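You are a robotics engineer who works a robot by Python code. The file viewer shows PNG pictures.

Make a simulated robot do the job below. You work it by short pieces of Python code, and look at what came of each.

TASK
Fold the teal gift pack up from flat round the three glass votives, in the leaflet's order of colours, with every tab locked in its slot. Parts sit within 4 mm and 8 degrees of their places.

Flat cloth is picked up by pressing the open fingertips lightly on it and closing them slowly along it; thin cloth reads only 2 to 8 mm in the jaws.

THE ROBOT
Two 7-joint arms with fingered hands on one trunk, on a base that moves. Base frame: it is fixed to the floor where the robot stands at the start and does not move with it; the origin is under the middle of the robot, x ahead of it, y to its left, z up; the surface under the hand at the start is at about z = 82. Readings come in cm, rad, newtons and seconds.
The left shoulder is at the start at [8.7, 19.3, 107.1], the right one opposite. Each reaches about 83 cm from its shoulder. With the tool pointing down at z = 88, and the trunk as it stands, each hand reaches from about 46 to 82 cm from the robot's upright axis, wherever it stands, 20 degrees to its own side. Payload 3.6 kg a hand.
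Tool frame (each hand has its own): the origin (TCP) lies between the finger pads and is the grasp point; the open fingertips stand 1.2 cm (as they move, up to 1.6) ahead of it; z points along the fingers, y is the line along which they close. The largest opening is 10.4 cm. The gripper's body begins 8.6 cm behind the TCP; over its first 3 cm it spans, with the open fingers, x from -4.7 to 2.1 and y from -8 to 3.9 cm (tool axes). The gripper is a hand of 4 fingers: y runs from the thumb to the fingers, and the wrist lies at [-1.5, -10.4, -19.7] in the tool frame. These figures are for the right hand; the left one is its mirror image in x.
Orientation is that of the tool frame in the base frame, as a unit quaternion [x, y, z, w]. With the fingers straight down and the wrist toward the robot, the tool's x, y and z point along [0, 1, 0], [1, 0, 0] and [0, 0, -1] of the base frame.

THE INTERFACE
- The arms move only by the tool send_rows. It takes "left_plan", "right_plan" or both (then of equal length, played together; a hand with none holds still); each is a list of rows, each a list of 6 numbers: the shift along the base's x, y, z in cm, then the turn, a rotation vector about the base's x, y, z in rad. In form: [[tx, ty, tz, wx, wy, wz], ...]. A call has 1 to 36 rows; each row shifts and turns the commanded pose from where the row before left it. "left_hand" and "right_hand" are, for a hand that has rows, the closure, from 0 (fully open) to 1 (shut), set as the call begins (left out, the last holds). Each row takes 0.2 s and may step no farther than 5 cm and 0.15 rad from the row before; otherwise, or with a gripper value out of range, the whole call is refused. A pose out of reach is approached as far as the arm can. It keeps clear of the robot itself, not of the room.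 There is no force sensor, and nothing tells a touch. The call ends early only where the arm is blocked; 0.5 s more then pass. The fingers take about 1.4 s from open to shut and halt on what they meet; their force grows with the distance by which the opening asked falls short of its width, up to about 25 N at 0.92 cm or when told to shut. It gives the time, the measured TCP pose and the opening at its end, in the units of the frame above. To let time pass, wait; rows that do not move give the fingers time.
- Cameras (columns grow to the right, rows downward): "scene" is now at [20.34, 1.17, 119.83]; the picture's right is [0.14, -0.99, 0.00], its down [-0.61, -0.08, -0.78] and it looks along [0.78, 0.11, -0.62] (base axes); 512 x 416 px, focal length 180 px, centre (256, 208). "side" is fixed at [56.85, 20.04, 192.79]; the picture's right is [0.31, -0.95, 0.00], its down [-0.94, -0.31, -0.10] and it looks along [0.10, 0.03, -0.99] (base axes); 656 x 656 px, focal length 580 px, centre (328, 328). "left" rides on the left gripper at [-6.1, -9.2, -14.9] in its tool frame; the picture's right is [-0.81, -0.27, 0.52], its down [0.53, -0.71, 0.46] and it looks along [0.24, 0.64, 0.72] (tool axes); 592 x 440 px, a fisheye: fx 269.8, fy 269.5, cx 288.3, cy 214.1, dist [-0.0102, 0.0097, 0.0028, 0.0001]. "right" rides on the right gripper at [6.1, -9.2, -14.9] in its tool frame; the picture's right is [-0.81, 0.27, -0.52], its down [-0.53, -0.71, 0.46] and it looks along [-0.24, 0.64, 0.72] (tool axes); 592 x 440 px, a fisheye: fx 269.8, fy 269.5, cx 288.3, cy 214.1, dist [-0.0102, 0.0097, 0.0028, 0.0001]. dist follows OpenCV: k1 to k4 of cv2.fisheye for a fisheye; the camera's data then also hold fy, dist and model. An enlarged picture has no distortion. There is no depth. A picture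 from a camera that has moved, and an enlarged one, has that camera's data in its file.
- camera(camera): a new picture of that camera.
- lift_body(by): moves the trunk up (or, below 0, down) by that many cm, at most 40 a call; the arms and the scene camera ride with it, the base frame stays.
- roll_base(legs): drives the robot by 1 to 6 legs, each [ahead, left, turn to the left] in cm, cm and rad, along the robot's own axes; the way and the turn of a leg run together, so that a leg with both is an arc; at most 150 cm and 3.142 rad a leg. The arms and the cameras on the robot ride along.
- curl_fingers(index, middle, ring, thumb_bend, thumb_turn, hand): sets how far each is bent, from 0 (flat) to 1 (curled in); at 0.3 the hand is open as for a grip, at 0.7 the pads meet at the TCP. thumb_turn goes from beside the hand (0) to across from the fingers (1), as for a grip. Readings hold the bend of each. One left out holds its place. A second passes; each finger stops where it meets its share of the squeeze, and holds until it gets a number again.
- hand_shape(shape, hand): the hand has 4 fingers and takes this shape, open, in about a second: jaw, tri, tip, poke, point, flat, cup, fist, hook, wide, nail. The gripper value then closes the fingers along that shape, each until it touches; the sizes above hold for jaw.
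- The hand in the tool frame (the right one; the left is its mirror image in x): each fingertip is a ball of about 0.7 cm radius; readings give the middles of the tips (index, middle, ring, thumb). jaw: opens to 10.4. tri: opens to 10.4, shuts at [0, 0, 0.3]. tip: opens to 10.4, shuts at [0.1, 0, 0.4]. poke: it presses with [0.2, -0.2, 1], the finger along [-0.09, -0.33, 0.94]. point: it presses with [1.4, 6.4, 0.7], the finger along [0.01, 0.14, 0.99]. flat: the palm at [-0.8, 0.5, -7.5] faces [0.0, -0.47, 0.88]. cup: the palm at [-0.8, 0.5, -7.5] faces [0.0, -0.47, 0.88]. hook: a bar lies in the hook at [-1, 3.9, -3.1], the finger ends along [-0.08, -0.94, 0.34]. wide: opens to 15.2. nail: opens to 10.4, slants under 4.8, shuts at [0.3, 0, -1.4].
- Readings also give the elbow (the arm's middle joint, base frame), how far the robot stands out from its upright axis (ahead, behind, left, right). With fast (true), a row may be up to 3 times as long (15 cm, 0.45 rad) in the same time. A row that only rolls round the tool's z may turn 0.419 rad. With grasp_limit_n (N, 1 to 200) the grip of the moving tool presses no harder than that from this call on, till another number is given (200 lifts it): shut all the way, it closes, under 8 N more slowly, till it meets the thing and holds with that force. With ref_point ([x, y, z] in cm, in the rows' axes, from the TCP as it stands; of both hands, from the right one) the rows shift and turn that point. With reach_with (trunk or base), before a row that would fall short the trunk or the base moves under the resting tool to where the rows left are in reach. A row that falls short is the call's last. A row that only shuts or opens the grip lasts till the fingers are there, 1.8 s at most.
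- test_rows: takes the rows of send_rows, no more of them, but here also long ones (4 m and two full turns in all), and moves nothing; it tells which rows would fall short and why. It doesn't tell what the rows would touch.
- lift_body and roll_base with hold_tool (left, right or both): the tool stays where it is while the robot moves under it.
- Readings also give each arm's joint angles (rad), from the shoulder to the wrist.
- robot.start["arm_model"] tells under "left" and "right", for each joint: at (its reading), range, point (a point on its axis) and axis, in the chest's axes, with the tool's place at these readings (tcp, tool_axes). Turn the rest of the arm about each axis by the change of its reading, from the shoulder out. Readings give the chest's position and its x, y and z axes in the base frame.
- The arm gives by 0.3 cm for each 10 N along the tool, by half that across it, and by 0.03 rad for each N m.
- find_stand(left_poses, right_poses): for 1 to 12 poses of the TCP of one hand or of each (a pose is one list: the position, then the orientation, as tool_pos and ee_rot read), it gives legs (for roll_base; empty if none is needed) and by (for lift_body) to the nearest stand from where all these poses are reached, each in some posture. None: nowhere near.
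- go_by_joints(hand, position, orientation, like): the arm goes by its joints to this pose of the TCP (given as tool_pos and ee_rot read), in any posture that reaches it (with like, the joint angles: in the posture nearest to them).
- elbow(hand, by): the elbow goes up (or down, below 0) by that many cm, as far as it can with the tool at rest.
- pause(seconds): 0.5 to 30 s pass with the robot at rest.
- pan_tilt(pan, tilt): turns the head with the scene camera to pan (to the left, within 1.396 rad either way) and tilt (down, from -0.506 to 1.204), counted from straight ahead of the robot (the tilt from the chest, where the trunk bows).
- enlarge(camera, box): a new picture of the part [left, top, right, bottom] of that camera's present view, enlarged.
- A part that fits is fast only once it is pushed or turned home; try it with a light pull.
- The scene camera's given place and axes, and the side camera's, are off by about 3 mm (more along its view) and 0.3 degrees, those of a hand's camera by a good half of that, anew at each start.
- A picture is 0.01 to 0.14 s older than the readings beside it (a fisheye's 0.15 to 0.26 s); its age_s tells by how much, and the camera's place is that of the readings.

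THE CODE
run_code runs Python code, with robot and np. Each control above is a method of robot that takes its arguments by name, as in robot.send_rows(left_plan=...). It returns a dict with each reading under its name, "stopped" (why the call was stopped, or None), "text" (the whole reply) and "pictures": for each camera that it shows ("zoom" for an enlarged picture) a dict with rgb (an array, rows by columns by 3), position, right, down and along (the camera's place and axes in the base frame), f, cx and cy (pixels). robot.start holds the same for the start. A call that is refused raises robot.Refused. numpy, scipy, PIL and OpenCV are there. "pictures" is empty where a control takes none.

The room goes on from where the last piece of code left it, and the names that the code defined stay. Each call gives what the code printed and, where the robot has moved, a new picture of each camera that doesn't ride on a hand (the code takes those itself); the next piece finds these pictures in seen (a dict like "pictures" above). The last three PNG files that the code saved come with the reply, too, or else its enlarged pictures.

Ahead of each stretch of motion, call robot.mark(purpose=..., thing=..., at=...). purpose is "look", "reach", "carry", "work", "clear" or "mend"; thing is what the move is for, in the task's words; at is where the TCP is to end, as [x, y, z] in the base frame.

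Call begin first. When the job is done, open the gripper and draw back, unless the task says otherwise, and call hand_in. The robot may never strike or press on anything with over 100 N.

Request:
begin()

```text
The code runs in /workdir/runs/start0.
t: 0.0
left_tool_pos: [47.64, 32.05, 111.47]
left_ee_rot: [0.708, 0.707, 0.0, 0.0]
left_gripper_width: 10.37
left_shape: jaw
left_bend: [0.3, 0.3, 0.3, 0.3, 0.97]
left_fingertips: [[-0.61, 5.83, 0.33], [1.07, 5.95, 0.39], [2.79, 5.98, 0.03], [-0.03, -5.92, 0.24]]
left_joint angles: [2.065, 1.058, -0.522, 1.885, 1.332, -2.011, 0.588]
left_elbow: [25.67, 45.72, 107.51]
right_tool_pos: [40.95, -9.35, 106.86]
right_ee_rot: [0.708, 0.707, 0.0, 0.001]
right_gripper_width: 10.35
right_shape: jaw
right_bend: [0.3, 0.3, 0.3, 0.3, 0.97]
right_fingertips: [[0.56, 5.77, 0.33], [-1.15, 5.95, 0.42], [-2.8, 5.85, 0.01], [-0.08, -5.92, 0.19]]
right_joint angles: [2.379, 0.67, -0.991, 2.278, -1.651, 2.011, -1.651]
right_elbow: [33.69, -36.74, 113.82]
trunk travel left (down, up): [-30.0, 23.6]
robot x, y, heading: [0.04, -0.02, 0.0]
stands out: [55.3, 28.4, 53.4, 44.1]
chest position: [7.04, 0.02, 108.16]
chest axes: [[0.8266, 0.0, -0.5628], [0.0, 1.0, 0.0], [0.5628, 0.0, 0.8266]]
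head pan, tilt: [0.136, 0.668]
at 0 s; pictures: scene, side
```

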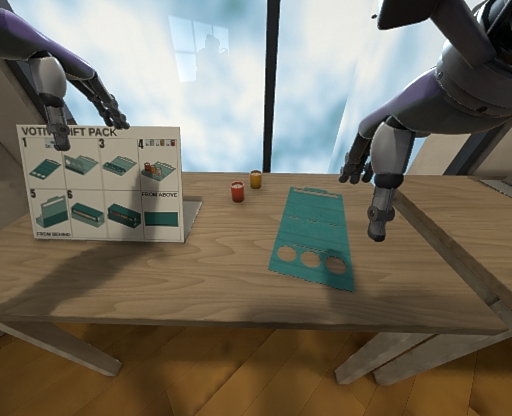

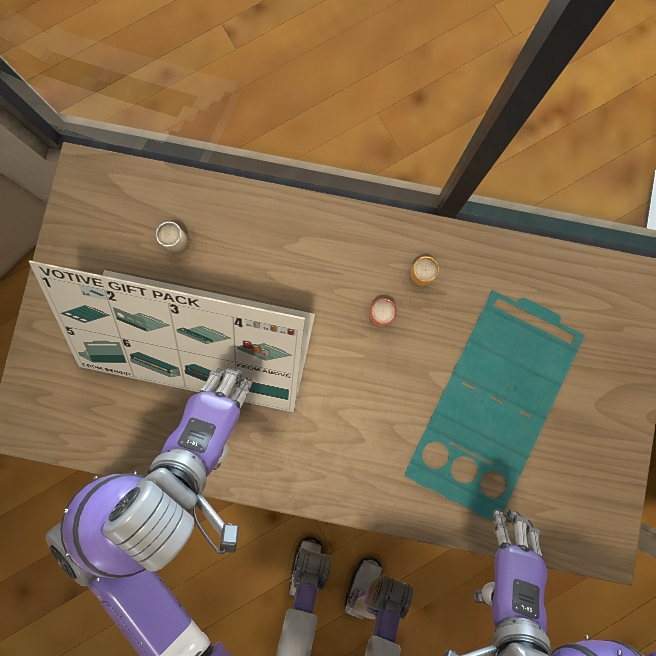

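```python
from PIL import Image
import os
print(os.getcwd())
def save(p,name):
    Image.fromarray(np.asarray(p['rgb']).astype(np.uint8)).save(name)
r=robot.enlarge(camera='scene',box=[10,115,200,250]); save(r['pictures']['zoom'],'leaf.png'); print(r['text'])
r=robot.enlarge(camera='side',box=[380,270,620,530]); save(r['pictures']['zoom'],'pack.png'); print(r['text'])
r=robot.enlarge(camera='side',box=[20,240,330,430]); save(r['pictures']['zoom'],'leaf2.png'); print(r['text'])
print(robot.start.keys())
print({k:{kk:(vv if kk!='rgb' else vv.shape) for kk,vv in v.items()} for k,v in robot.start['pictures'].items()})
```

```text
/workdir/runs/start0
2.69 times; it has an f, cx and cy of its own
2.52 times; it has an f, cx and cy of its own
2.12 times; it has an f, cx and cy of its own
dict_keys(['stopped', 'text', 't', 'left_tool_pos', 'left_ee_rot', 'left_gripper_width', 'left_shape', 'left_bend', 'left_fingertips', 'left_joint angles', 'left_elbow', 'right_tool_pos', 'right_ee_rot', 'right_gripper_width', 'right_shape', 'right_bend', 'right_fingertips', 'right_joint angles', 'right_elbow', 'trunk travel left (down, up)', 'robot x, y, heading', 'stands out', 'chest position', 'chest axes', 'head pan, tilt', 'pictures', 'arm_model'])
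{'scene': {'position': array([ 20.34,   1.17, 119.83]), 'right': array([ 0.135 , -0.9908,  0.    ]), 'down': array([-0.6139, -0.0836, -0.7849]), 'along': array([ 0.7777,  0.106 , -0.6196]), 'f': 180.4, 'cx': 256.0, 'cy': 208.0, 'age_s': 0.036, 'rgb': (416, 512, 3)}, 'right': {'position': array([ 31.6 ,  -3.31, 121.83]), 'right': array([ 0.2738, -0.8112,  0.5166]), 'down': array([-0.7128, -0.5318, -0.4572]), 'along': array([ 0.6456, -0.2431, -0.724 ]), 'f': 269.8, 'cx': 288.3, 'cy': 214.1, 'fy': 269.5, 'dist': array([-0.0102,  0.0097,  0.0028,  0.0001]), 'model': 'fisheye', 'age_s': 0.201, 'rgb': (440, 592, 3)}, 'left': {'position': array([ 38.53,  25.89, 126.58]), 'right': array([-0.2755, -0.81  , -0.5178]), 'down': array([-0.713 ,  0.5334, -0.455 ]), 'along': array([ 0.6447,  0.2438, -0.7245]), 'f': 269.8, 'cx': 288.3, 'cy': 214.1, 'fy': 269.5, 'dist': array([-0.0102,  0.0097,  0.0028,  0.0001]), 'model': 'fisheye', 'age_s': 0.207, 'rgb': (440, 592, 3)}, 'side': {'position': array([ 56.85,  20.04, 192.79]), 'right': array([ 0.3134, -0.9496,  0.    ]), 'down': array([-0.9446, -0.3117, -0.1032]), 'along': array([ 0.098 ,  0.0323, -0.9947]), 'f': 580.0, 'cx': 328.0, 'cy': 328.0, 'age_s': 0.027, 'rgb': (656, 656, 3)}}
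at 0 s; pictures: leaf.png, pack.png, leaf2.png
```

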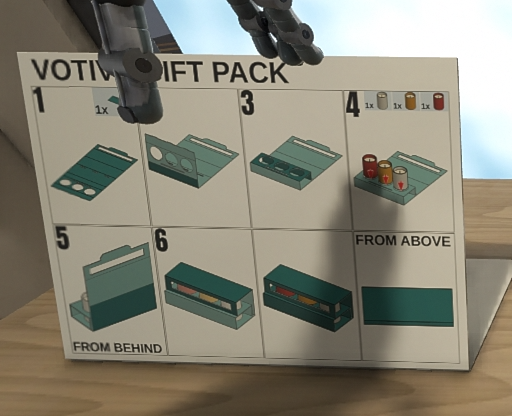

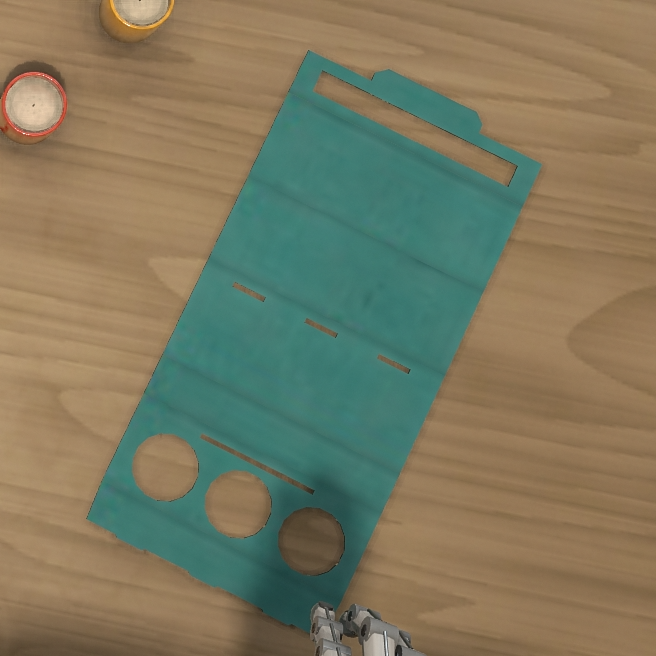

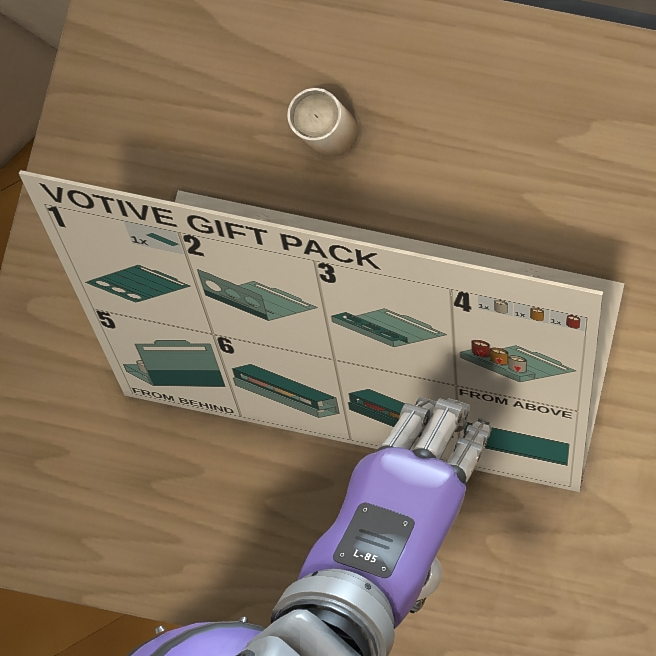

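```python
r=robot.enlarge(camera='scene',box=[20,140,105,200]); save(r['pictures']['zoom'],'l1.png')
r=robot.enlarge(camera='scene',box=[100,135,185,195]); save(r['pictures']['zoom'],'l2.png')
r=robot.enlarge(camera='scene',box=[25,185,110,245]); save(r['pictures']['zoom'],'l3.png')
```

```text
at 0 s; pictures: l1.png, l2.png, l3.png
```

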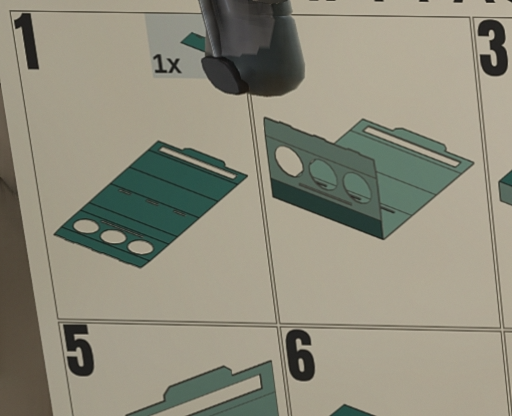

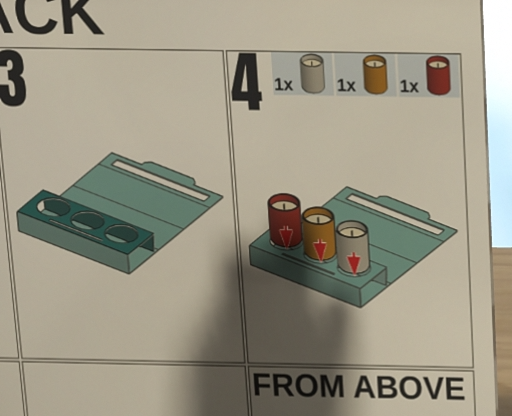

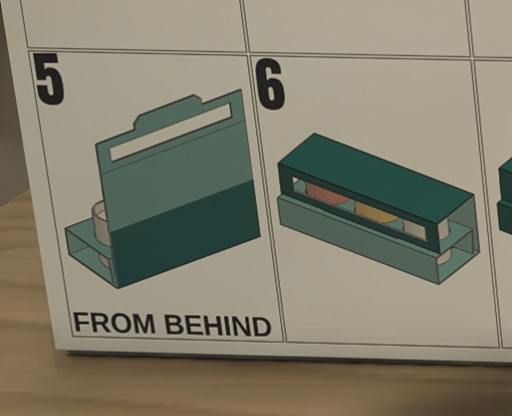

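```python
r=robot.camera(camera='left'); save(r['pictures']['left'],'cl.png')
r=robot.camera(camera='right'); save(r['pictures']['right'],'cr.png')
r=robot.enlarge(camera='scene',box=[100,185,185,245]); save(r['pictures']['zoom'],'l4.png')
```

```text
at 0 s; pictures: cl.png, cr.png, l4.png
```

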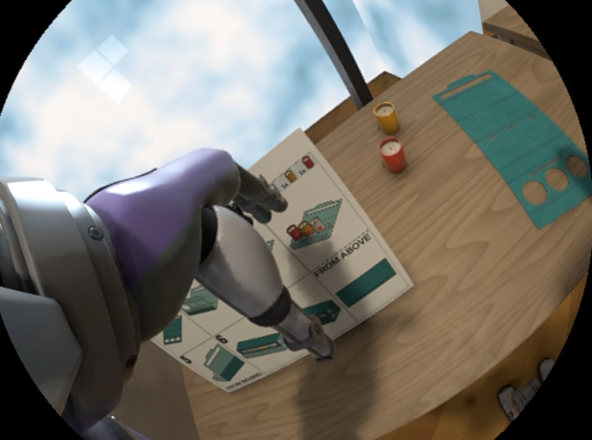

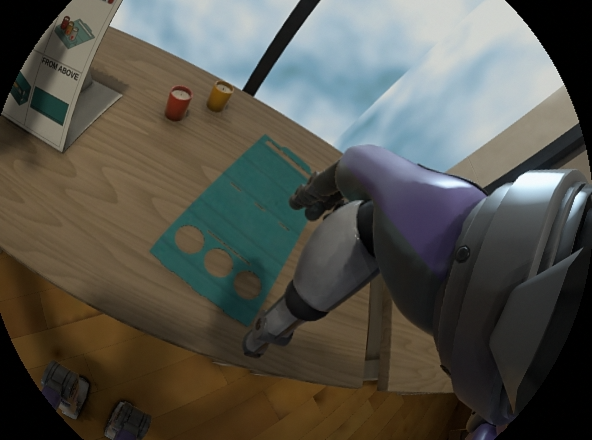

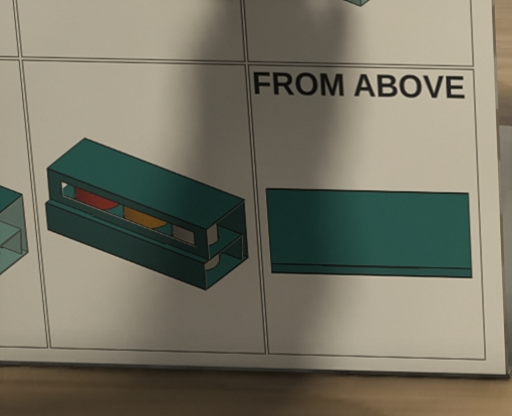

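```python
Z={}
r=robot.enlarge(camera='side',box=[400,415,520,535]); Z['a']=r['pictures']['zoom']; save(Z['a'],'z1.png')
r=robot.enlarge(camera='side',box=[430,345,550,465]); Z['b']=r['pictures']['zoom']; save(Z['b'],'z2.png')
r=robot.enlarge(camera='side',box=[470,280,590,400]); Z['c']=r['pictures']['zoom']; save(Z['c'],'z3.png')
```

```text
at 0 s; pictures: z1.png, z2.png, z3.png
```

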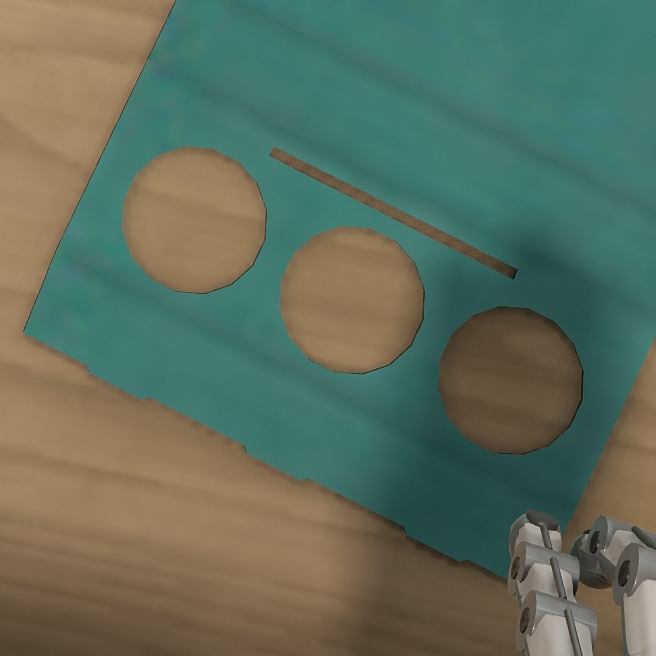

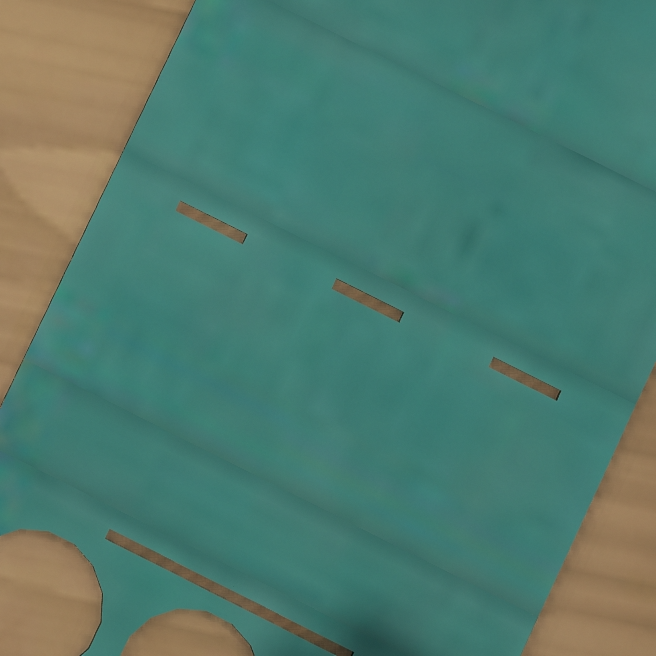

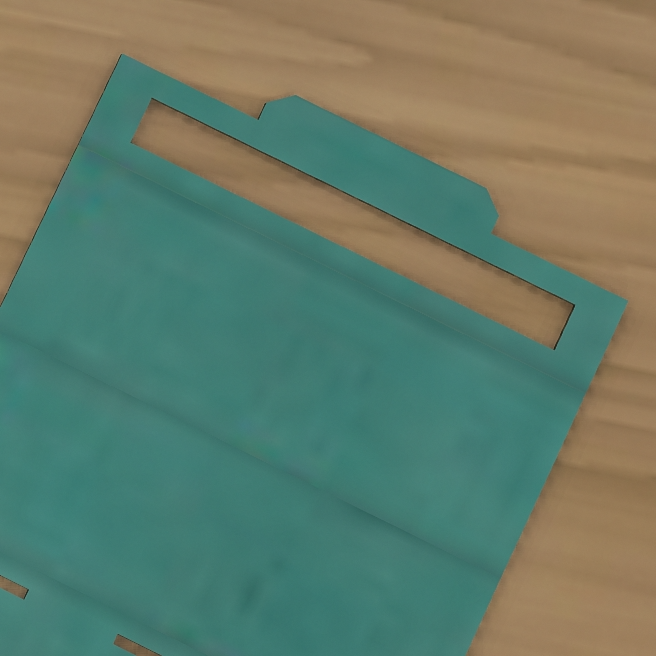

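```python
r=robot.enlarge(camera='scene',box=[260,220,365,300]); Z['d']=r['pictures']['zoom']; save(Z['d'],'z4.png')
r=robot.enlarge(camera='scene',box=[275,170,365,240]); Z['e']=r['pictures']['zoom']; save(Z['e'],'z5.png')
r=robot.enlarge(camera='scene',box=[205,155,290,220]); Z['f']=r['pictures']['zoom']; save(Z['f'],'z6.png')
```

```text
at 0 s; pictures: z4.png, z5.png, z6.png
```

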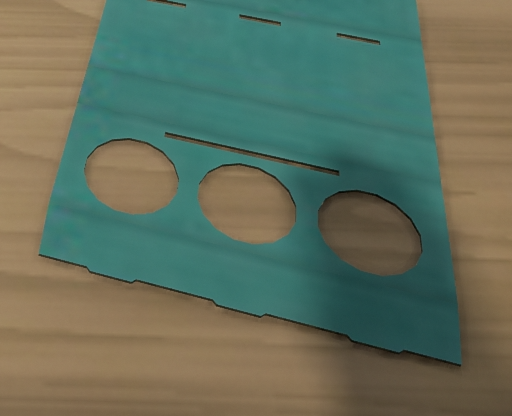

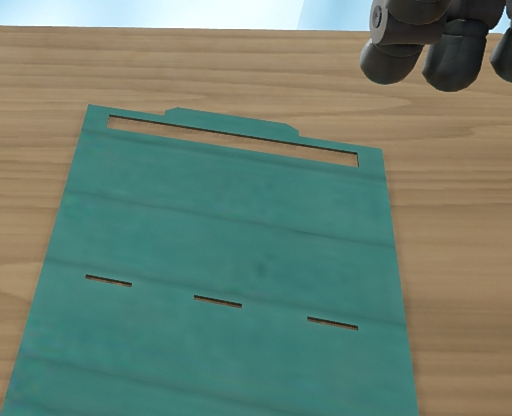

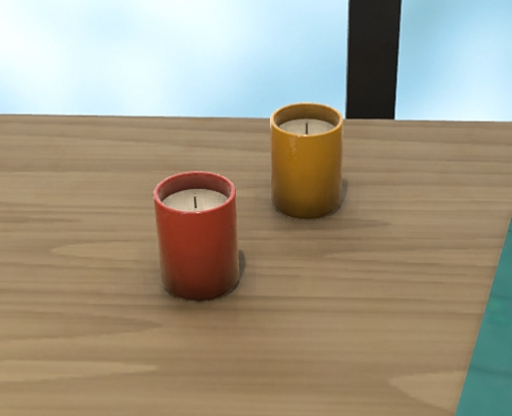

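```python
import cv2
from scipy.spatial.transform import Rotation as R
def ray(p,u,v):
    if p.get('model')=='fisheye':
        K=np.array([[p['f'],0,p['cx']],[0,p['fy'],p['cy']],[0,0,1]])
        q=cv2.fisheye.undistortPoints(np.array([[[u,v]]],float),K,np.array(p['dist'],float))[0,0]
        x,y=q
    else:
        x=(u-p['cx'])/p['f']; y=(v-p['cy'])/p.get('fy',p['f'])
    d=np.array(p['along'])+x*np.array(p['right'])+y*np.array(p['down'])
    return np.array(p['position'],float),d/np.linalg.norm(d)
def onz(p,u,v,z):
    o,d=ray(p,u,v); return o+d*(z-o[2])/d[2]
def tri(obs):
    A=np.zeros((3,3));b=np.zeros(3);rs=[]
    for p,u,v in obs:
        o,d=ray(p,u,v);M=np.eye(3)-np.outer(d,d);A+=M;b+=M@o;rs.append((o,M))
    X=np.linalg.solve(A,b)
    return X,[float(np.linalg.norm(M@(X-o))) for o,M in rs]
def proj(p,X):
    X=np.atleast_2d(X)-np.array(p['position'])
    c=np.stack([X@p['right'],X@p['down'],X@p['along']],1)
    if p.get('model')=='fisheye':
        r=np.hypot(c[:,0],c[:,1]);th=np.arctan2(r,c[:,2]);k=p['dist']
        td=th*(1+k[0]*th**2+k[1]*th**4+k[2]*th**6+k[3]*th**8)
        return np.stack([p['cx']+p['f']*td*c[:,0]/r,p['cy']+p['fy']*td*c[:,1]/r],1)
    return np.stack([p['cx']+p['f']*c[:,0]/c[:,2],p['cy']+p.get('fy',p['f'])*c[:,1]/c[:,2]],1)
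np.set_printoptions(precision=2,suppress=True,linewidth=160)
print('near left',tri([(Z['a'],24,331),(Z['d'],39,254)]))
print('far left',tri([(Z['c'],122,54),(Z['e'],89,104)]))
print('far right',tri([(Z['c'],628,300),(Z['e'],383,149)]))
print('slot L',tri([(Z['a'],272,152),(Z['d'],165,134)]))
print('slot R',tri([(Z['a'],516,274),(Z['d'],339,173)]))
print('s1',tri([(Z['b'],212,222),(Z['e'],108,280.5)]))
print('s2',tri([(Z['b'],368,300),(Z['e'],218,301)]))
print('s3',tri([(Z['b'],526,379),(Z['e'],332.5,323.5)]))
print({k:v for k,v in Z['a'].items() if k!='rgb'})
import json
print(robot.start['arm_model'])
```

```text
near left (array([45.73,  1.44, 80.97]), [0.24953443812151457, 0.24953443812151438])
far left (array([85.02, -4.38, 80.94]), [0.059908344300182395, 0.05990834430018386])
far right (array([ 82.25, -24.07,  80.69]), [0.007809297442263016, 0.007809297442264223])
slot L (array([54.28, -4.95, 81.  ]), [0.19761734852515067, 0.19761734852515003])
slot R (array([ 52.97, -14.28,  80.77]), [0.1663510242585375, 0.16635102425853124])
s1 (array([65.77, -5.29, 80.97]), [0.16593250629104364, 0.16593250629104497])
s2 (array([ 64.9 , -11.31,  80.91]), [0.1283054995402727, 0.12830549954026782])
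s3 (array([ 64.02, -17.37,  80.79]), [0.13293019372340092, 0.13293019372341014])
{'position': array([ 56.85,  20.04, 192.79]), 'right': array([ 0.31, -0.95,  0.  ]), 'down': array([-0.94, -0.31, -0.1 ]), 'along': array([ 0.1 ,  0.03, -0.99]), 'f': 3170.7, 'cx': -393.6, 'cy': -475.6, 'age_s': 0.027}
{'left': {'at': [2.06438, 1.05715, -0.5222, 1.88426, 1.33134, -2.0101, 0.58748], 'range': [[-1.15192, 2.96706], [-0.40143, 2.56563], [-2.56563, 2.56563], [0.03491, 2.51327], [-2.86234, 2.86234], [-2.00713, 2.00713], [-3.00197, 3.00197]], 'point': [[2.0, 12.46, 0.0], [2.0, 19.26, 0.0], [6.05, 27.41, 2.18], [15.42, 45.72, 10.09], [15.12, 43.29, 19.44], [11.98, 33.47, 36.09], [17.19, 33.47, 34.32]], 'axis': [[0.0, -1.0, 0.0], [-0.4738, 0.0, 0.8806], [-0.4327, -0.871, -0.2328], [0.9011, -0.4258, -0.0815], [0.1601, 0.5016, -0.8501], [-0.1777, -0.8325, -0.5247], [-0.9469, -0.0005, 0.3215]], 'slides': [False, False, False, False, False, False, False], 'tcp': [31.71, 31.98, 25.66], 'tool_axes': [[-0.0006, 1.0, -0.0002], [0.8266, 0.0006, 0.5627], [0.5627, 0.0002, -0.8266]]}, 'right': {'at': [2.37836, 0.67108, -0.99222, 2.27765, -1.65108, 2.00992, -1.65178], 'range': [[-1.15192, 2.96706], [-0.40143, 2.56563], [-2.56563, 2.56563], [0.03491, 2.51327], [-2.86234, 2.86234], [-2.00713, 2.00713], [-3.00197, 3.00197]], 'point': [[2.0, -12.46, 0.0], [2.0, -19.26, 0.0], [7.07, -25.08, 5.3], [18.79, -36.75, 19.86], [16.44, -28.57, 24.44], [9.02, -10.9, 28.47], [14.23, -10.9, 26.7]], 'axis': [[0.0, -1.0, 0.0], [0.7226, 0.0, -0.6913], [0.5414, -0.6218, 0.5659], [-0.84, -0.4283, 0.3331], [-0.3785, 0.9024, 0.2059], [-0.3202, 0.0811, -0.9439], [0.947, -0.0007, -0.3213]], 'slides': [False, False, False, False, False, False, False], 'tcp': [28.76, -9.41, 18.05], 'tool_axes': [[0.0007, 1.0, 0.0], [0.8265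, -0.0006, 0.5629], [0.5629, -0.0004, -0.8265]]}}
at 0 s; pictures: none, as the robot has not moved
```

```python
import matplotlib
```

```text
Traceback (most recent call last):
  File "code7", line 2, in <module>
    import matplotlib
ModuleNotFoundError: No module named 'matplotlib'
at 0 s; pictures: none, as the robot has not moved
```

```python
zt=80.9
NL=onz(Z['a'],24,331,zt);FL=onz(Z['c'],122,54,zt);FR=onz(Z['c'],628,300,zt)
print(NL,FL,FR,np.linalg.norm(FL-NL),np.linalg.norm(FR-FL))
U=(FL-NL)/np.linalg.norm(FL-NL);V=np.cross([0,0,1],U);print(U,V,np.degrees(np.arctan2(U[1],U[0])),(FR-FL)@U)
W=np.linalg.norm(FR-FL)
O0=NL-V*W/2
def rect(pics,O,U,V,ur,vr,s=20):
    us=np.arange(ur[1],ur[0],-1/s);vs=np.arange(vr[1],vr[0],-1/s)
    uu,vv=np.meshgrid(us,vs,indexing='ij')
    X=O+uu[...,None]*U+vv[...,None]*V
    out=np.zeros(uu.shape+(3,),np.uint8)
    for p in pics:
        q=proj(p,X.reshape(-1,3)).reshape(uu.shape+(2,)).astype(np.float32)-0.5
        im=cv2.remap(np.asarray(p['rgb']).astype(np.uint8),q[...,0],q[...,1],cv2.INTER_CUBIC)
        h,w=p['rgb'].shape[:2]
        m=(q[...,0]>1)&(q[...,0]<w-2)&(q[...,1]>1)&(q[...,1]<h-2)
        out[m]=im[m]
    return out,us,vs
im,us,vs=rect([Z['c'],Z['b'],Z['a']],O0,U,V,(-2,44),(-12,12))
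g=im.astype(float)
prof=g[:,(np.abs(vs)<9.5)&(vs>0),1].mean(1)
from scipy.ndimage import gaussian_filter1d as gf
from scipy.signal import find_peaks
d=gf(prof,25)-gf(prof,2)
pk,_=find_peaks(d,height=1);print(us[pk],d[pk])
im2=im.copy()
for u in range(0,44,2):
    y=int((44-u)*20);cv2.line(im2,(0,y),(15,y),(0,0,0),1);cv2.putText(im2,str(u),(16,y+4),0,0.4,(0,0,0))
Image.fromarray(im2).save('rect.png')
teal=(g[...,1]-g[...,0]>10).astype(np.uint8)
n,lab,st,ce=cv2.connectedComponentsWithStats(1-teal)
for i in range(1,n):
    x,y,w,h,a=st[i]
    if a>100: print('u',round(us[y+h-1],2),round(us[y],2),'v',round(vs[x+w-1],2),round(vs[x],2))
for v in [9,6.1,3,0,-3,-6.1]:
    j=np.argmin(abs(vs-v));c=teal[:,j].astype(int);print(v,us[np.nonzero(np.diff(c))[0]]-0.025)
```

```text
[45.78  1.18 80.9 ] [85.04 -4.45 80.9 ] [ 82.2 -24.   80.9] 39.660986049186924 19.751033820589928
[ 0.99 -0.14  0.  ] [ 0.14  0.99 -0.  ] -8.168032709996309 -0.03547331608617582
[39.8  38.6  37.   35.9  28.65 28.05 21.6  20.75 13.45 10.2   9.35  8.3   3.6   2.9  -0.3 ] [ 1.79 20.79  3.82  7.01  6.51  2.59  6.54  8.47  7.57  6.53 11.53  1.51  1.71  6.98 10.09]
u -1.95 44.0 v -11.95 12.0
u 36.85 38.65 v -8.25 8.25
u 20.55 20.9 v 4.85 7.4
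u 20.55 20.9 v -1.15 1.35
u 20.5 20.85 v -7.25 -4.7
u 9.15 9.5 v -4.5 4.8
u 3.55 8.5 v 3.75 8.7
u 3.55 8.45 v -2.3 2.65
u 3.5 8.45 v -8.35 -3.45
9 [39.68 -0.07]
6.1 [39.68 38.68 36.88 20.93 20.53  8.53  3.53 -0.27]
3 [41.08 38.68 36.88  9.53  9.18 -0.07]
0 [41.08 38.68 36.88 20.88 20.53  9.53  9.18  8.48  3.53 -0.32]
-3 [41.08 38.63 36.83  9.48  9.13 -0.12]
-6.1 [39.63 38.63 36.83 20.88 20.48  8.43  3.48 -0.32]
at 0 s; pictures: rect.png
```

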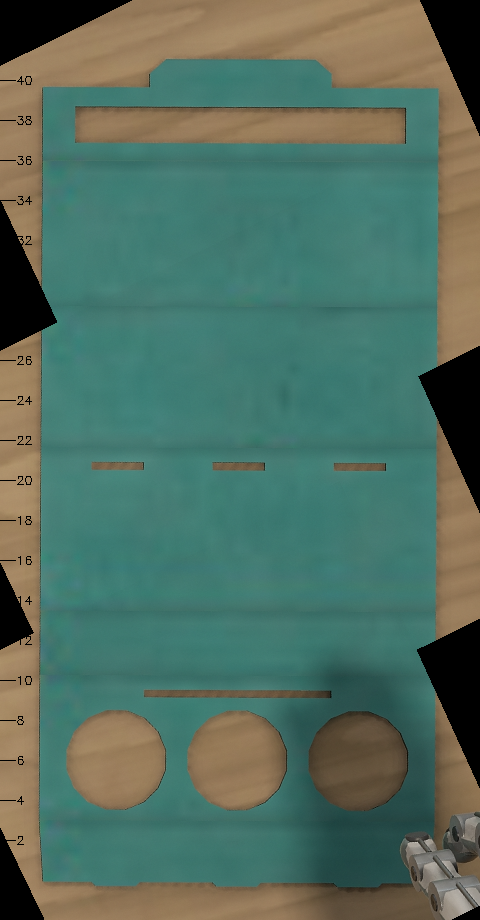

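```python
r=robot.enlarge(camera='right',box=[135,195,295,335]); Z['r1']=r['pictures']['zoom']; save(Z['r1'],'z1.png')
r=robot.enlarge(camera='left',box=[425,55,592,240]); Z['l1']=r['pictures']['zoom']; save(Z['l1'],'z2.png')
r=robot.enlarge(camera='scene',box=[320,60,470,260]); Z['h']=r['pictures']['zoom']; save(Z['h'],'z3.png')
S0=robot.start['pictures']
for nm,(u,v) in dict(nearL=(0,453),nearR=(632,584),farL=(63,143),farR=(656,257),midR=(656,468),mid=(300,516)).items():
    print(nm,onz(S0['side'],u,v,80.75))
```

```text
nearL [25.69 75.36 80.75]
nearR [ 40.19 -44.91  80.75]
farL [86.68 85.93 80.75]
farR [101.44 -33.19  80.75]
midR [ 62.04 -43.69  80.75]
mid [32.52 17.55 80.75]
at 0 s; pictures: z1.png, z2.png, z3.png
```

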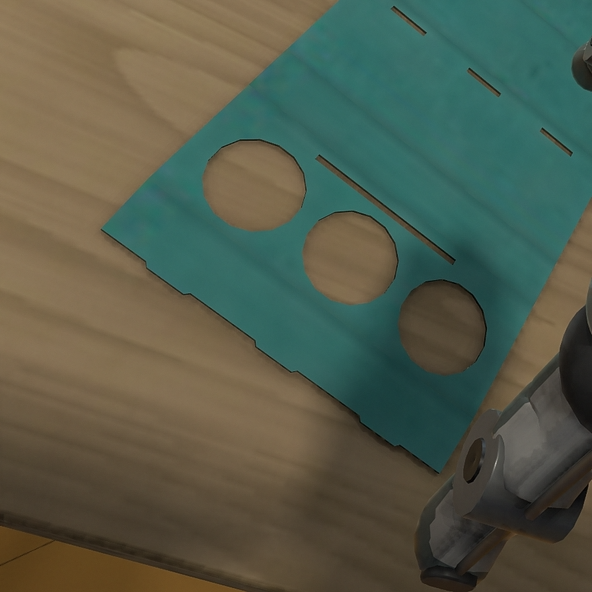

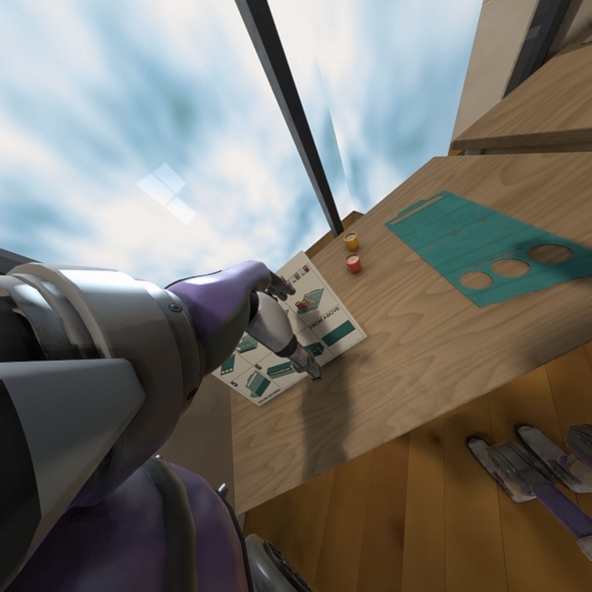

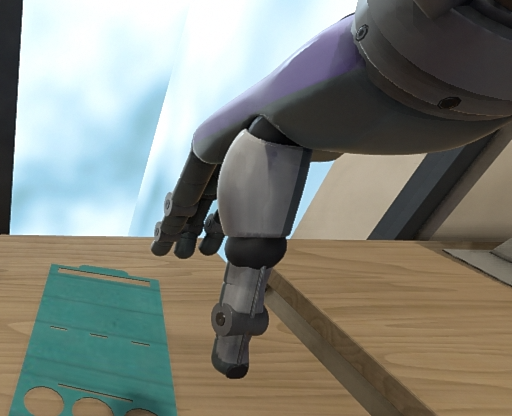

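```python
for nm,ob in dict(NL=[(Z['a'],24,331),(Z['d'],39,254),(Z['r1'],101,230)],
  slotL=[(Z['a'],272,152),(Z['d'],165,134),(Z['r1'],317,157)],
  slotR=[(Z['a'],516,274),(Z['d'],339,173),(Z['r1'],455,262)],
  s1=[(Z['b'],212,222),(Z['e'],108,280.5),(Z['r1'],409,20)],
  s2=[(Z['b'],368,300),(Z['e'],218,301),(Z['r1'],484.5,82)],
  s3=[(Z['b'],526,379),(Z['e'],332.5,323.5),(Z['r1'],557,142)]).items():
    print(nm,tri(ob)[0],np.round(tri(ob)[1],2),tri([ob[0],ob[2]])[0],tri([ob[1],ob[2]])[0])
print(tri([(Z['d'],461,364),(Z['r1'],439,472)]))
r=robot.enlarge(camera='side',box=[350,235,460,345]); Z['v']=r['pictures']['zoom']; save(Z['v'],'z1.png')
r=robot.enlarge(camera='side',box=[116,180,226,290]); Z['w']=r['pictures']['zoom']; save(Z['w'],'z2.png')
r=robot.enlarge(camera='side',box=[330,330,656,656]); Z['t']=r['pictures']['zoom']; save(Z['t'],'z3.png')
```

```text
NL [45.69  1.6  81.2 ] [0.38 0.18 0.28] [45.7   1.57 81.72] [45.77  1.8  80.88]
slotL [54.29 -4.78 81.24] [0.31 0.21 0.3 ] [54.24 -4.73 81.81] [54.89 -4.7  80.34]
slotR [ 53.04 -14.16  80.96] [0.24 0.2  0.25] [ 52.98 -14.03  81.59] [ 53.95 -14.47  79.61]
s1 [65.76 -5.1  81.34] [0.27 0.31 0.39] [65.64 -5.01 82.03] [67.49 -5.13 79.6 ]
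s2 [ 64.92 -11.14  81.24] [0.21 0.29 0.35] [ 64.8  -11.01  81.9 ] [ 66.8  -11.51  79.31]
s3 [ 64.06 -17.21  81.09] [0.2  0.28 0.34] [ 63.94 -17.03  81.77] [ 66.19 -18.    78.86]
(array([ 43.17, -17.91,  80.09]), [0.05272673091673605, 0.052726730916745436])
at 0 s; pictures: z1.png, z2.png, z3.png
```

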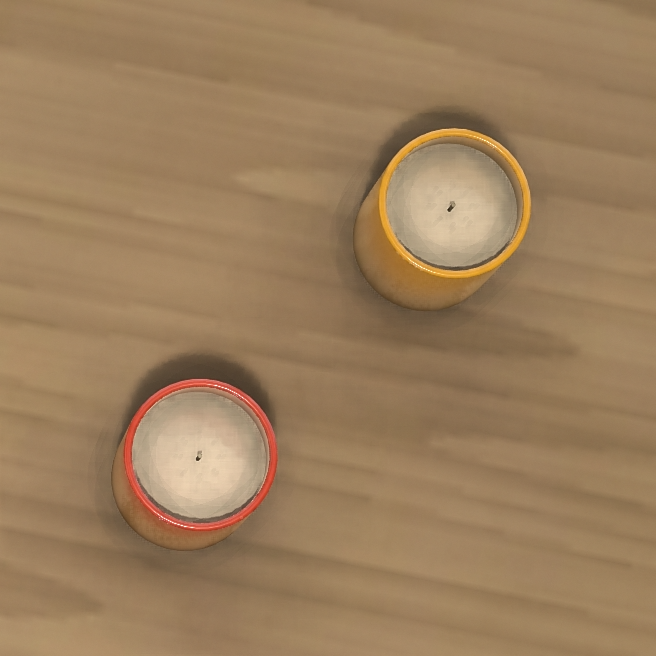

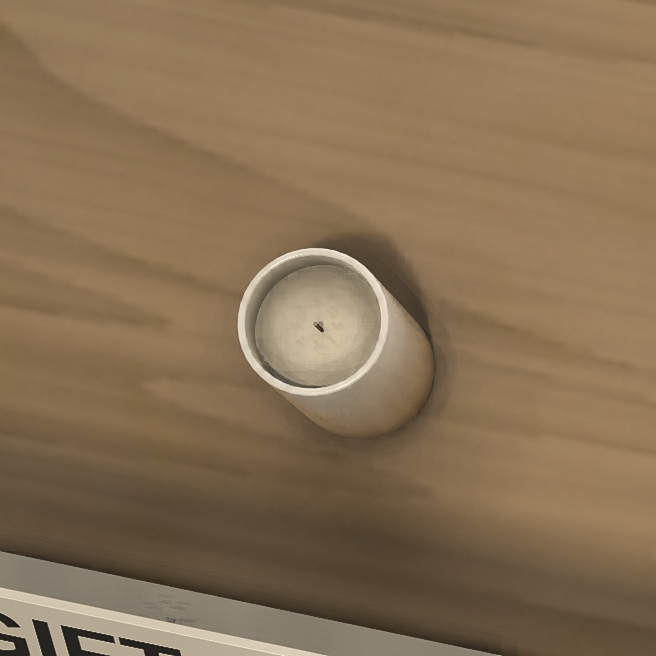

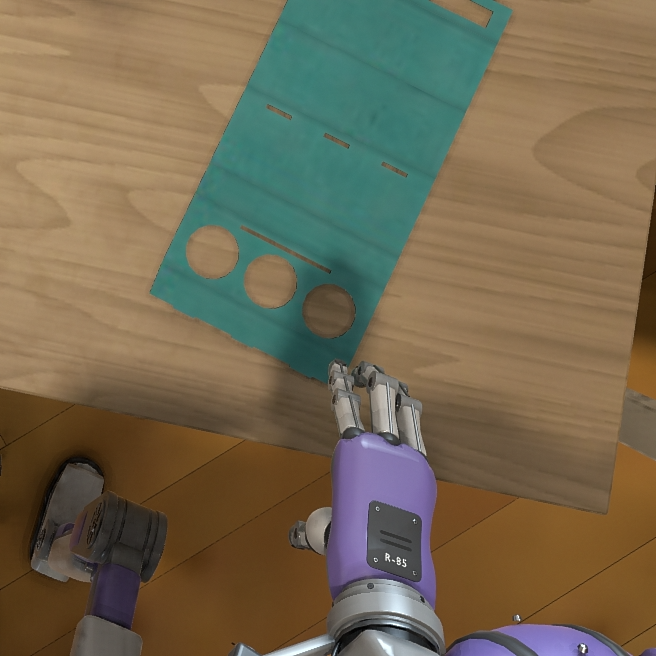

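```python
from scipy.optimize import least_squares
import copy
def zoomat(cam,p,X,half):
    u,v=proj(p,X)[0]
    h,w=p['rgb'].shape[:2]
    b=[int(max(0,u-half)),int(max(0,v-half)),int(min(w,u+half)),int(min(h,v+half))]
    return robot.enlarge(camera=cam,box=b)['pictures']['zoom']
EX=np.array([1.,0,0]);EY=np.array([0,1.,0]);EZ=np.array([0,0,1.])
Up=U.copy();Vp=V.copy()
pts=[O0+Up*u+Vp*v for u,v in [(6,6.2),(6,0.1),(6,-5.9),(0,9.9),(20.7,6.1),(20.7,0),(20.7,-6),(38,8.3),(38.5,-8.3),(40,4.6)]]
Z['s_all']=[Z['c'],Z['b'],Z['a']]
ims={}
obs=[]
for i,X in enumerate(pts):
    ref=None;row=[]
    for cam,half in [('side',55),('scene',40),('right',45),('left',40)]:
        try: z=zoomat(cam,S0[cam],X,half)
        except Exception as e: print(cam,e); continue
        im,us_,vs_=rect([z],X,EX,EY,(-4,4),(-4,4),s=20)
        row.append(im);ims[(i,cam)]=(im,z)
    obs.append(np.vstack(row))
Image.fromarray(np.hstack(obs)).save('m.png')
```

```text
at 0 s; pictures: m.png
```

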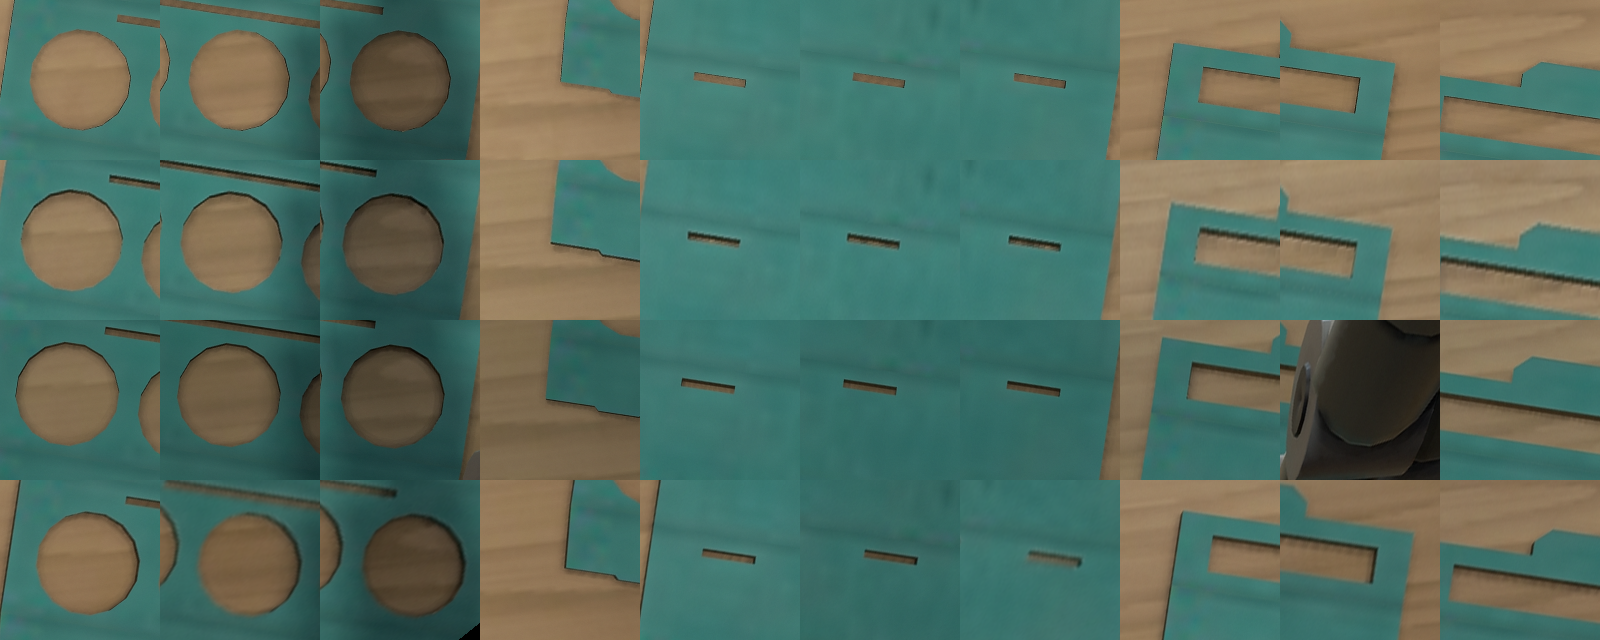

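```python
def tealf(im):
    g=im.astype(np.float32);return cv2.GaussianBlur((g[...,1]-g[...,0])/(g[...,1]+g[...,0]+5),(0,0),1.5)
def match(a,b,m=24):
    t=a[m:-m,m:-m];r=cv2.matchTemplate(b,t,cv2.TM_CCOEFF_NORMED)
    r2=cv2.resize(r,None,fx=4,fy=4,interpolation=cv2.INTER_CUBIC)
    y,x=np.unravel_index(r2.argmax(),r2.shape);return (x+.5)/4-.5-m,(y+.5)/4-.5-m,r2.max()
OB=[]
for i,X in enumerate(pts):
    for cam in ['side','scene','right','left']:
        if (i,cam) in [(8,'right'),(6,'left')]: continue
        dx,dy,c=match(tealf(ims[(i,'side')][0]),tealf(ims[(i,cam)][0]))
        Y=X+np.array([-dy/20,-dx/20,0])
        OB.append((i,cam,Y-S0[cam]['position']))
cams=['side','scene','right','left']
sig={'side':(0.3,0.6,0.3),'scene':(0.3,0.6,0.3),'right':(0.2,0.35,0.2),'left':(0.2,0.35,0.2)}
def cax(p): return np.stack([p['right'],p['down'],p['along']],1)
def res(x,ret=False):
    z=x[0];P=x[25:].reshape(-1,2);out=[]
    for k,c in enumerate(cams):
        d=x[1+6*k:7+6*k];s=sig[c]
        out+=list(d[:3]/np.array([s[0],s[0],s[1]]))+list(d[3:]/np.radians(s[2]))
    for i,c,v in OB:
        k=cams.index(c);d=x[1+6*k:7+6*k];A=cax(S0[c])
        o=S0[c]['position']+A@d[:3];w=R.from_rotvec(A@d[3:]).apply(v)
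        Y=o+w*(z-o[2])/w[2]
        out+=list((Y[:2]-P[i])/0.05)
    return np.array(out)
x0=np.r_[80.9,np.zeros(24),np.array(pts)[:,:2].ravel()]
sol=least_squares(res,x0);x=sol.x
cov=np.linalg.inv(sol.jac.T@sol.jac)
print('z',x[0],np.sqrt(cov[0,0]),'cost',sol.cost,len(sol.fun)-len(x))
for k,c in enumerate(cams): print(c,x[1+6*k:4+6*k],np.degrees(x[4+6*k:7+6*k]))
print(x[25:].reshape(-1,2)-np.array(pts)[:,:2])
CAL={c:x[1+6*k:7+6*k].copy() for k,c in enumerate(cams)}
def fix(p,cam):
    q=dict(p);d=CAL[cam];A=cax(p)
    q['position']=np.array(p['position'])+A@d[:3];Rm=R.from_rotvec(A@d[3:])
    for k in ['right','down','along']: q[k]=Rm.apply(np.array(p[k]))
    return q
print(cax(ims[(0,'right')][1]),cax(S0['right']))
```

```text
z 82.06981169305018 0.3708191325647657 cost 4.680931743115515 55
side [-0.12  0.06 -0.35] [-0.1  -0.18  0.17]
scene [-0.01 -0.25 -0.35] [ 0.25 -0.19 -0.31]
right [-0.04  0.03  0.07] [-0.17 -0.05 -0.  ]
left [ 0.09 -0.01  0.23] [-0.   -0.05  0.07]
[[-0.45  0.59]
 [-0.47  0.66]
 [-0.47  0.71]
 [-0.41  0.55]
 [-0.57  0.58]
 [-0.58  0.63]
 [-0.6   0.71]
 [-0.72  0.56]
 [-0.77  0.71]
 [-0.75  0.58]]
[[ 0.27 -0.71  0.65]
 [-0.81 -0.53 -0.24]
 [ 0.52 -0.46 -0.72]] [[ 0.27 -0.71  0.65]
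 [-0.81 -0.53 -0.24]
 [ 0.52 -0.46 -0.72]]
at 0 s; pictures: none, as the robot has not moved
```

```python
zt=82.1;ZT=81.95
Za,Zb,Zc=[fix(Z[k],'side') for k in 'abc']
NL=onz(Za,24,331,zt);FL=onz(Zc,122,54,zt);FR=onz(Zc,628,300,zt)
U=(FL-NL)/np.linalg.norm(FL-NL);V=np.cross([0,0,1],U);W=np.linalg.norm(FR-FL);O0=NL-V*W/2
print('O0',O0,'L',np.linalg.norm(FL-NL),'W',W,'ang',np.degrees(np.arctan2(U[1],U[0])))
im,us,vs=rect([Zc,Zb,Za],O0,U,V,(-2,44),(-12,12),s=30)
g=im.astype(float)
prof=g[:,(np.abs(vs)<9.5)&(np.abs(vs)>8.8),1].mean(1)
d=gf(prof,30)-gf(prof,3);pk,_=find_peaks(d,height=1);print(us[pk],d[pk])
teal=(g[...,1]-g[...,0]>10).astype(np.uint8)
n,lab,st,ce=cv2.connectedComponentsWithStats(1-teal)
for i in range(1,n):
    x_,y,w,h,a=st[i]
    if a>100: print('u',round(us[y+h-1],2),round(us[y],2),'v',round(vs[x_+w-1],2),round(vs[x_],2))
for v in [9,6.1,3,0]:
    j=np.argmin(abs(vs-v));c=teal[:,j].astype(int);print(v,us[np.nonzero(np.diff(c))[0]]-0.017)
Zt=fix(Z['t'],'side');Zv=fix(Z['v'],'side');Zw=fix(Z['w'],'side');Zf=fix(Z['f'],'scene')
E1=onz(Zt,0,388,ZT);E2=onz(Zt,607,513,ZT);print(E1,E2,onz(fix(S0['side'],'side'),0,453,ZT),np.degrees(np.arctan2(E2[0]-E1[0],E1[1]-E2[1])))
red,e1=tri([(Zv,201,454),(Zf,195,192)]);amb,e2=tri([(Zv,455,202),(Zf,307,119.5)]);print(red,e1,amb,e2)
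print('diam',np.linalg.norm(onz(Zv,124,454,red[2])-onz(Zv,278,454,red[2])),np.linalg.norm(onz(Zv,379,202,red[2])-onz(Zv,531,202,red[2])))
wht=onz(Zw,313,321,red[2]);print(wht)
AM=robot.start['arm_model']
def fk(side,q,full=False):
    m=AM[side];Rm=np.eye(3);t=np.zeros(3);P=[];A=[]
    for i in range(7):
        p=np.array(m['point'][i]);a=np.array(m['axis'][i]);a=a/np.linalg.norm(a)
        P.append(Rm@p+t);A.append(Rm@a)
        Ri=R.from_rotvec(a*(q[i]-m['at'][i])).as_matrix()
        t=t+Rm@(p-Ri@p);Rm=Rm@Ri
    pos=Rm@np.array(m['tcp'])+t;rot=Rm@np.array(m['tool_axes']).T
    return (pos,rot,np.array(P),np.array(A)) if full else (pos,rot)
for s in ['left','right']:
    p,rot=fk(s,robot.start[s+'_joint angles']);C=np.array(robot.start['chest axes']).T
    print(C@p+robot.start['chest position'],R.from_matrix(C@rot).as_quat())
```

```text
O0 [43.97 -7.92 82.1 ] L 39.31578373860162 W 19.55799842882919 ang -8.290672071883783
[43.83 42.   39.37 35.6  27.77 24.9  21.47 15.07 13.4  11.33  6.37  2.87  2.2  -0.2  -1.23] [23.35 11.85  4.42  8.36 22.33 35.53  7.69  1.13  4.39 33.96  1.7  10.48  8.93  2.75  5.18]
u -1.97 44.0 v -11.97 12.0
u 36.5 38.33 v -8.17 8.17
u 20.37 20.73 v 4.8 7.37
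u 20.33 20.7 v -1.17 1.33
u 20.3 20.67 v -7.17 -4.63
u 9.07 9.43 v -4.47 4.77
u 3.53 8.43 v 3.7 8.6
u 3.5 8.4 v -2.3 2.6
u 3.47 8.37 v -8.3 -3.4
9 [39.35 -0.08]
6.1 [39.32 38.35 36.58 20.75 20.35  8.45  3.52 -0.28]
3 [40.72 38.32 36.55  9.45  9.08 -0.08]
0 [40.68 38.32 36.52 20.72 20.32  9.42  9.08  8.42  3.48 -0.32]
[32.82 12.32 81.95] [ 39.55 -43.87  81.95] [25.58 75.53 81.95] 6.834478366729648
[72.89 15.1  88.07] [0.0042371956313053015, 0.004237195631292509] [82.8  10.01 88.04] [0.0011897549877501292, 0.0011897549877413495]
diam 4.712507761827827 4.68376382613493
[74.29 57.35 88.07]
[ 47.65  32.02 111.54] [ 0.71  0.71  0.   -0.  ]
[ 40.95  -9.37 106.94] [0.71 0.71 0.   0.  ]
at 0 s; pictures: none, as the robot has not moved
```

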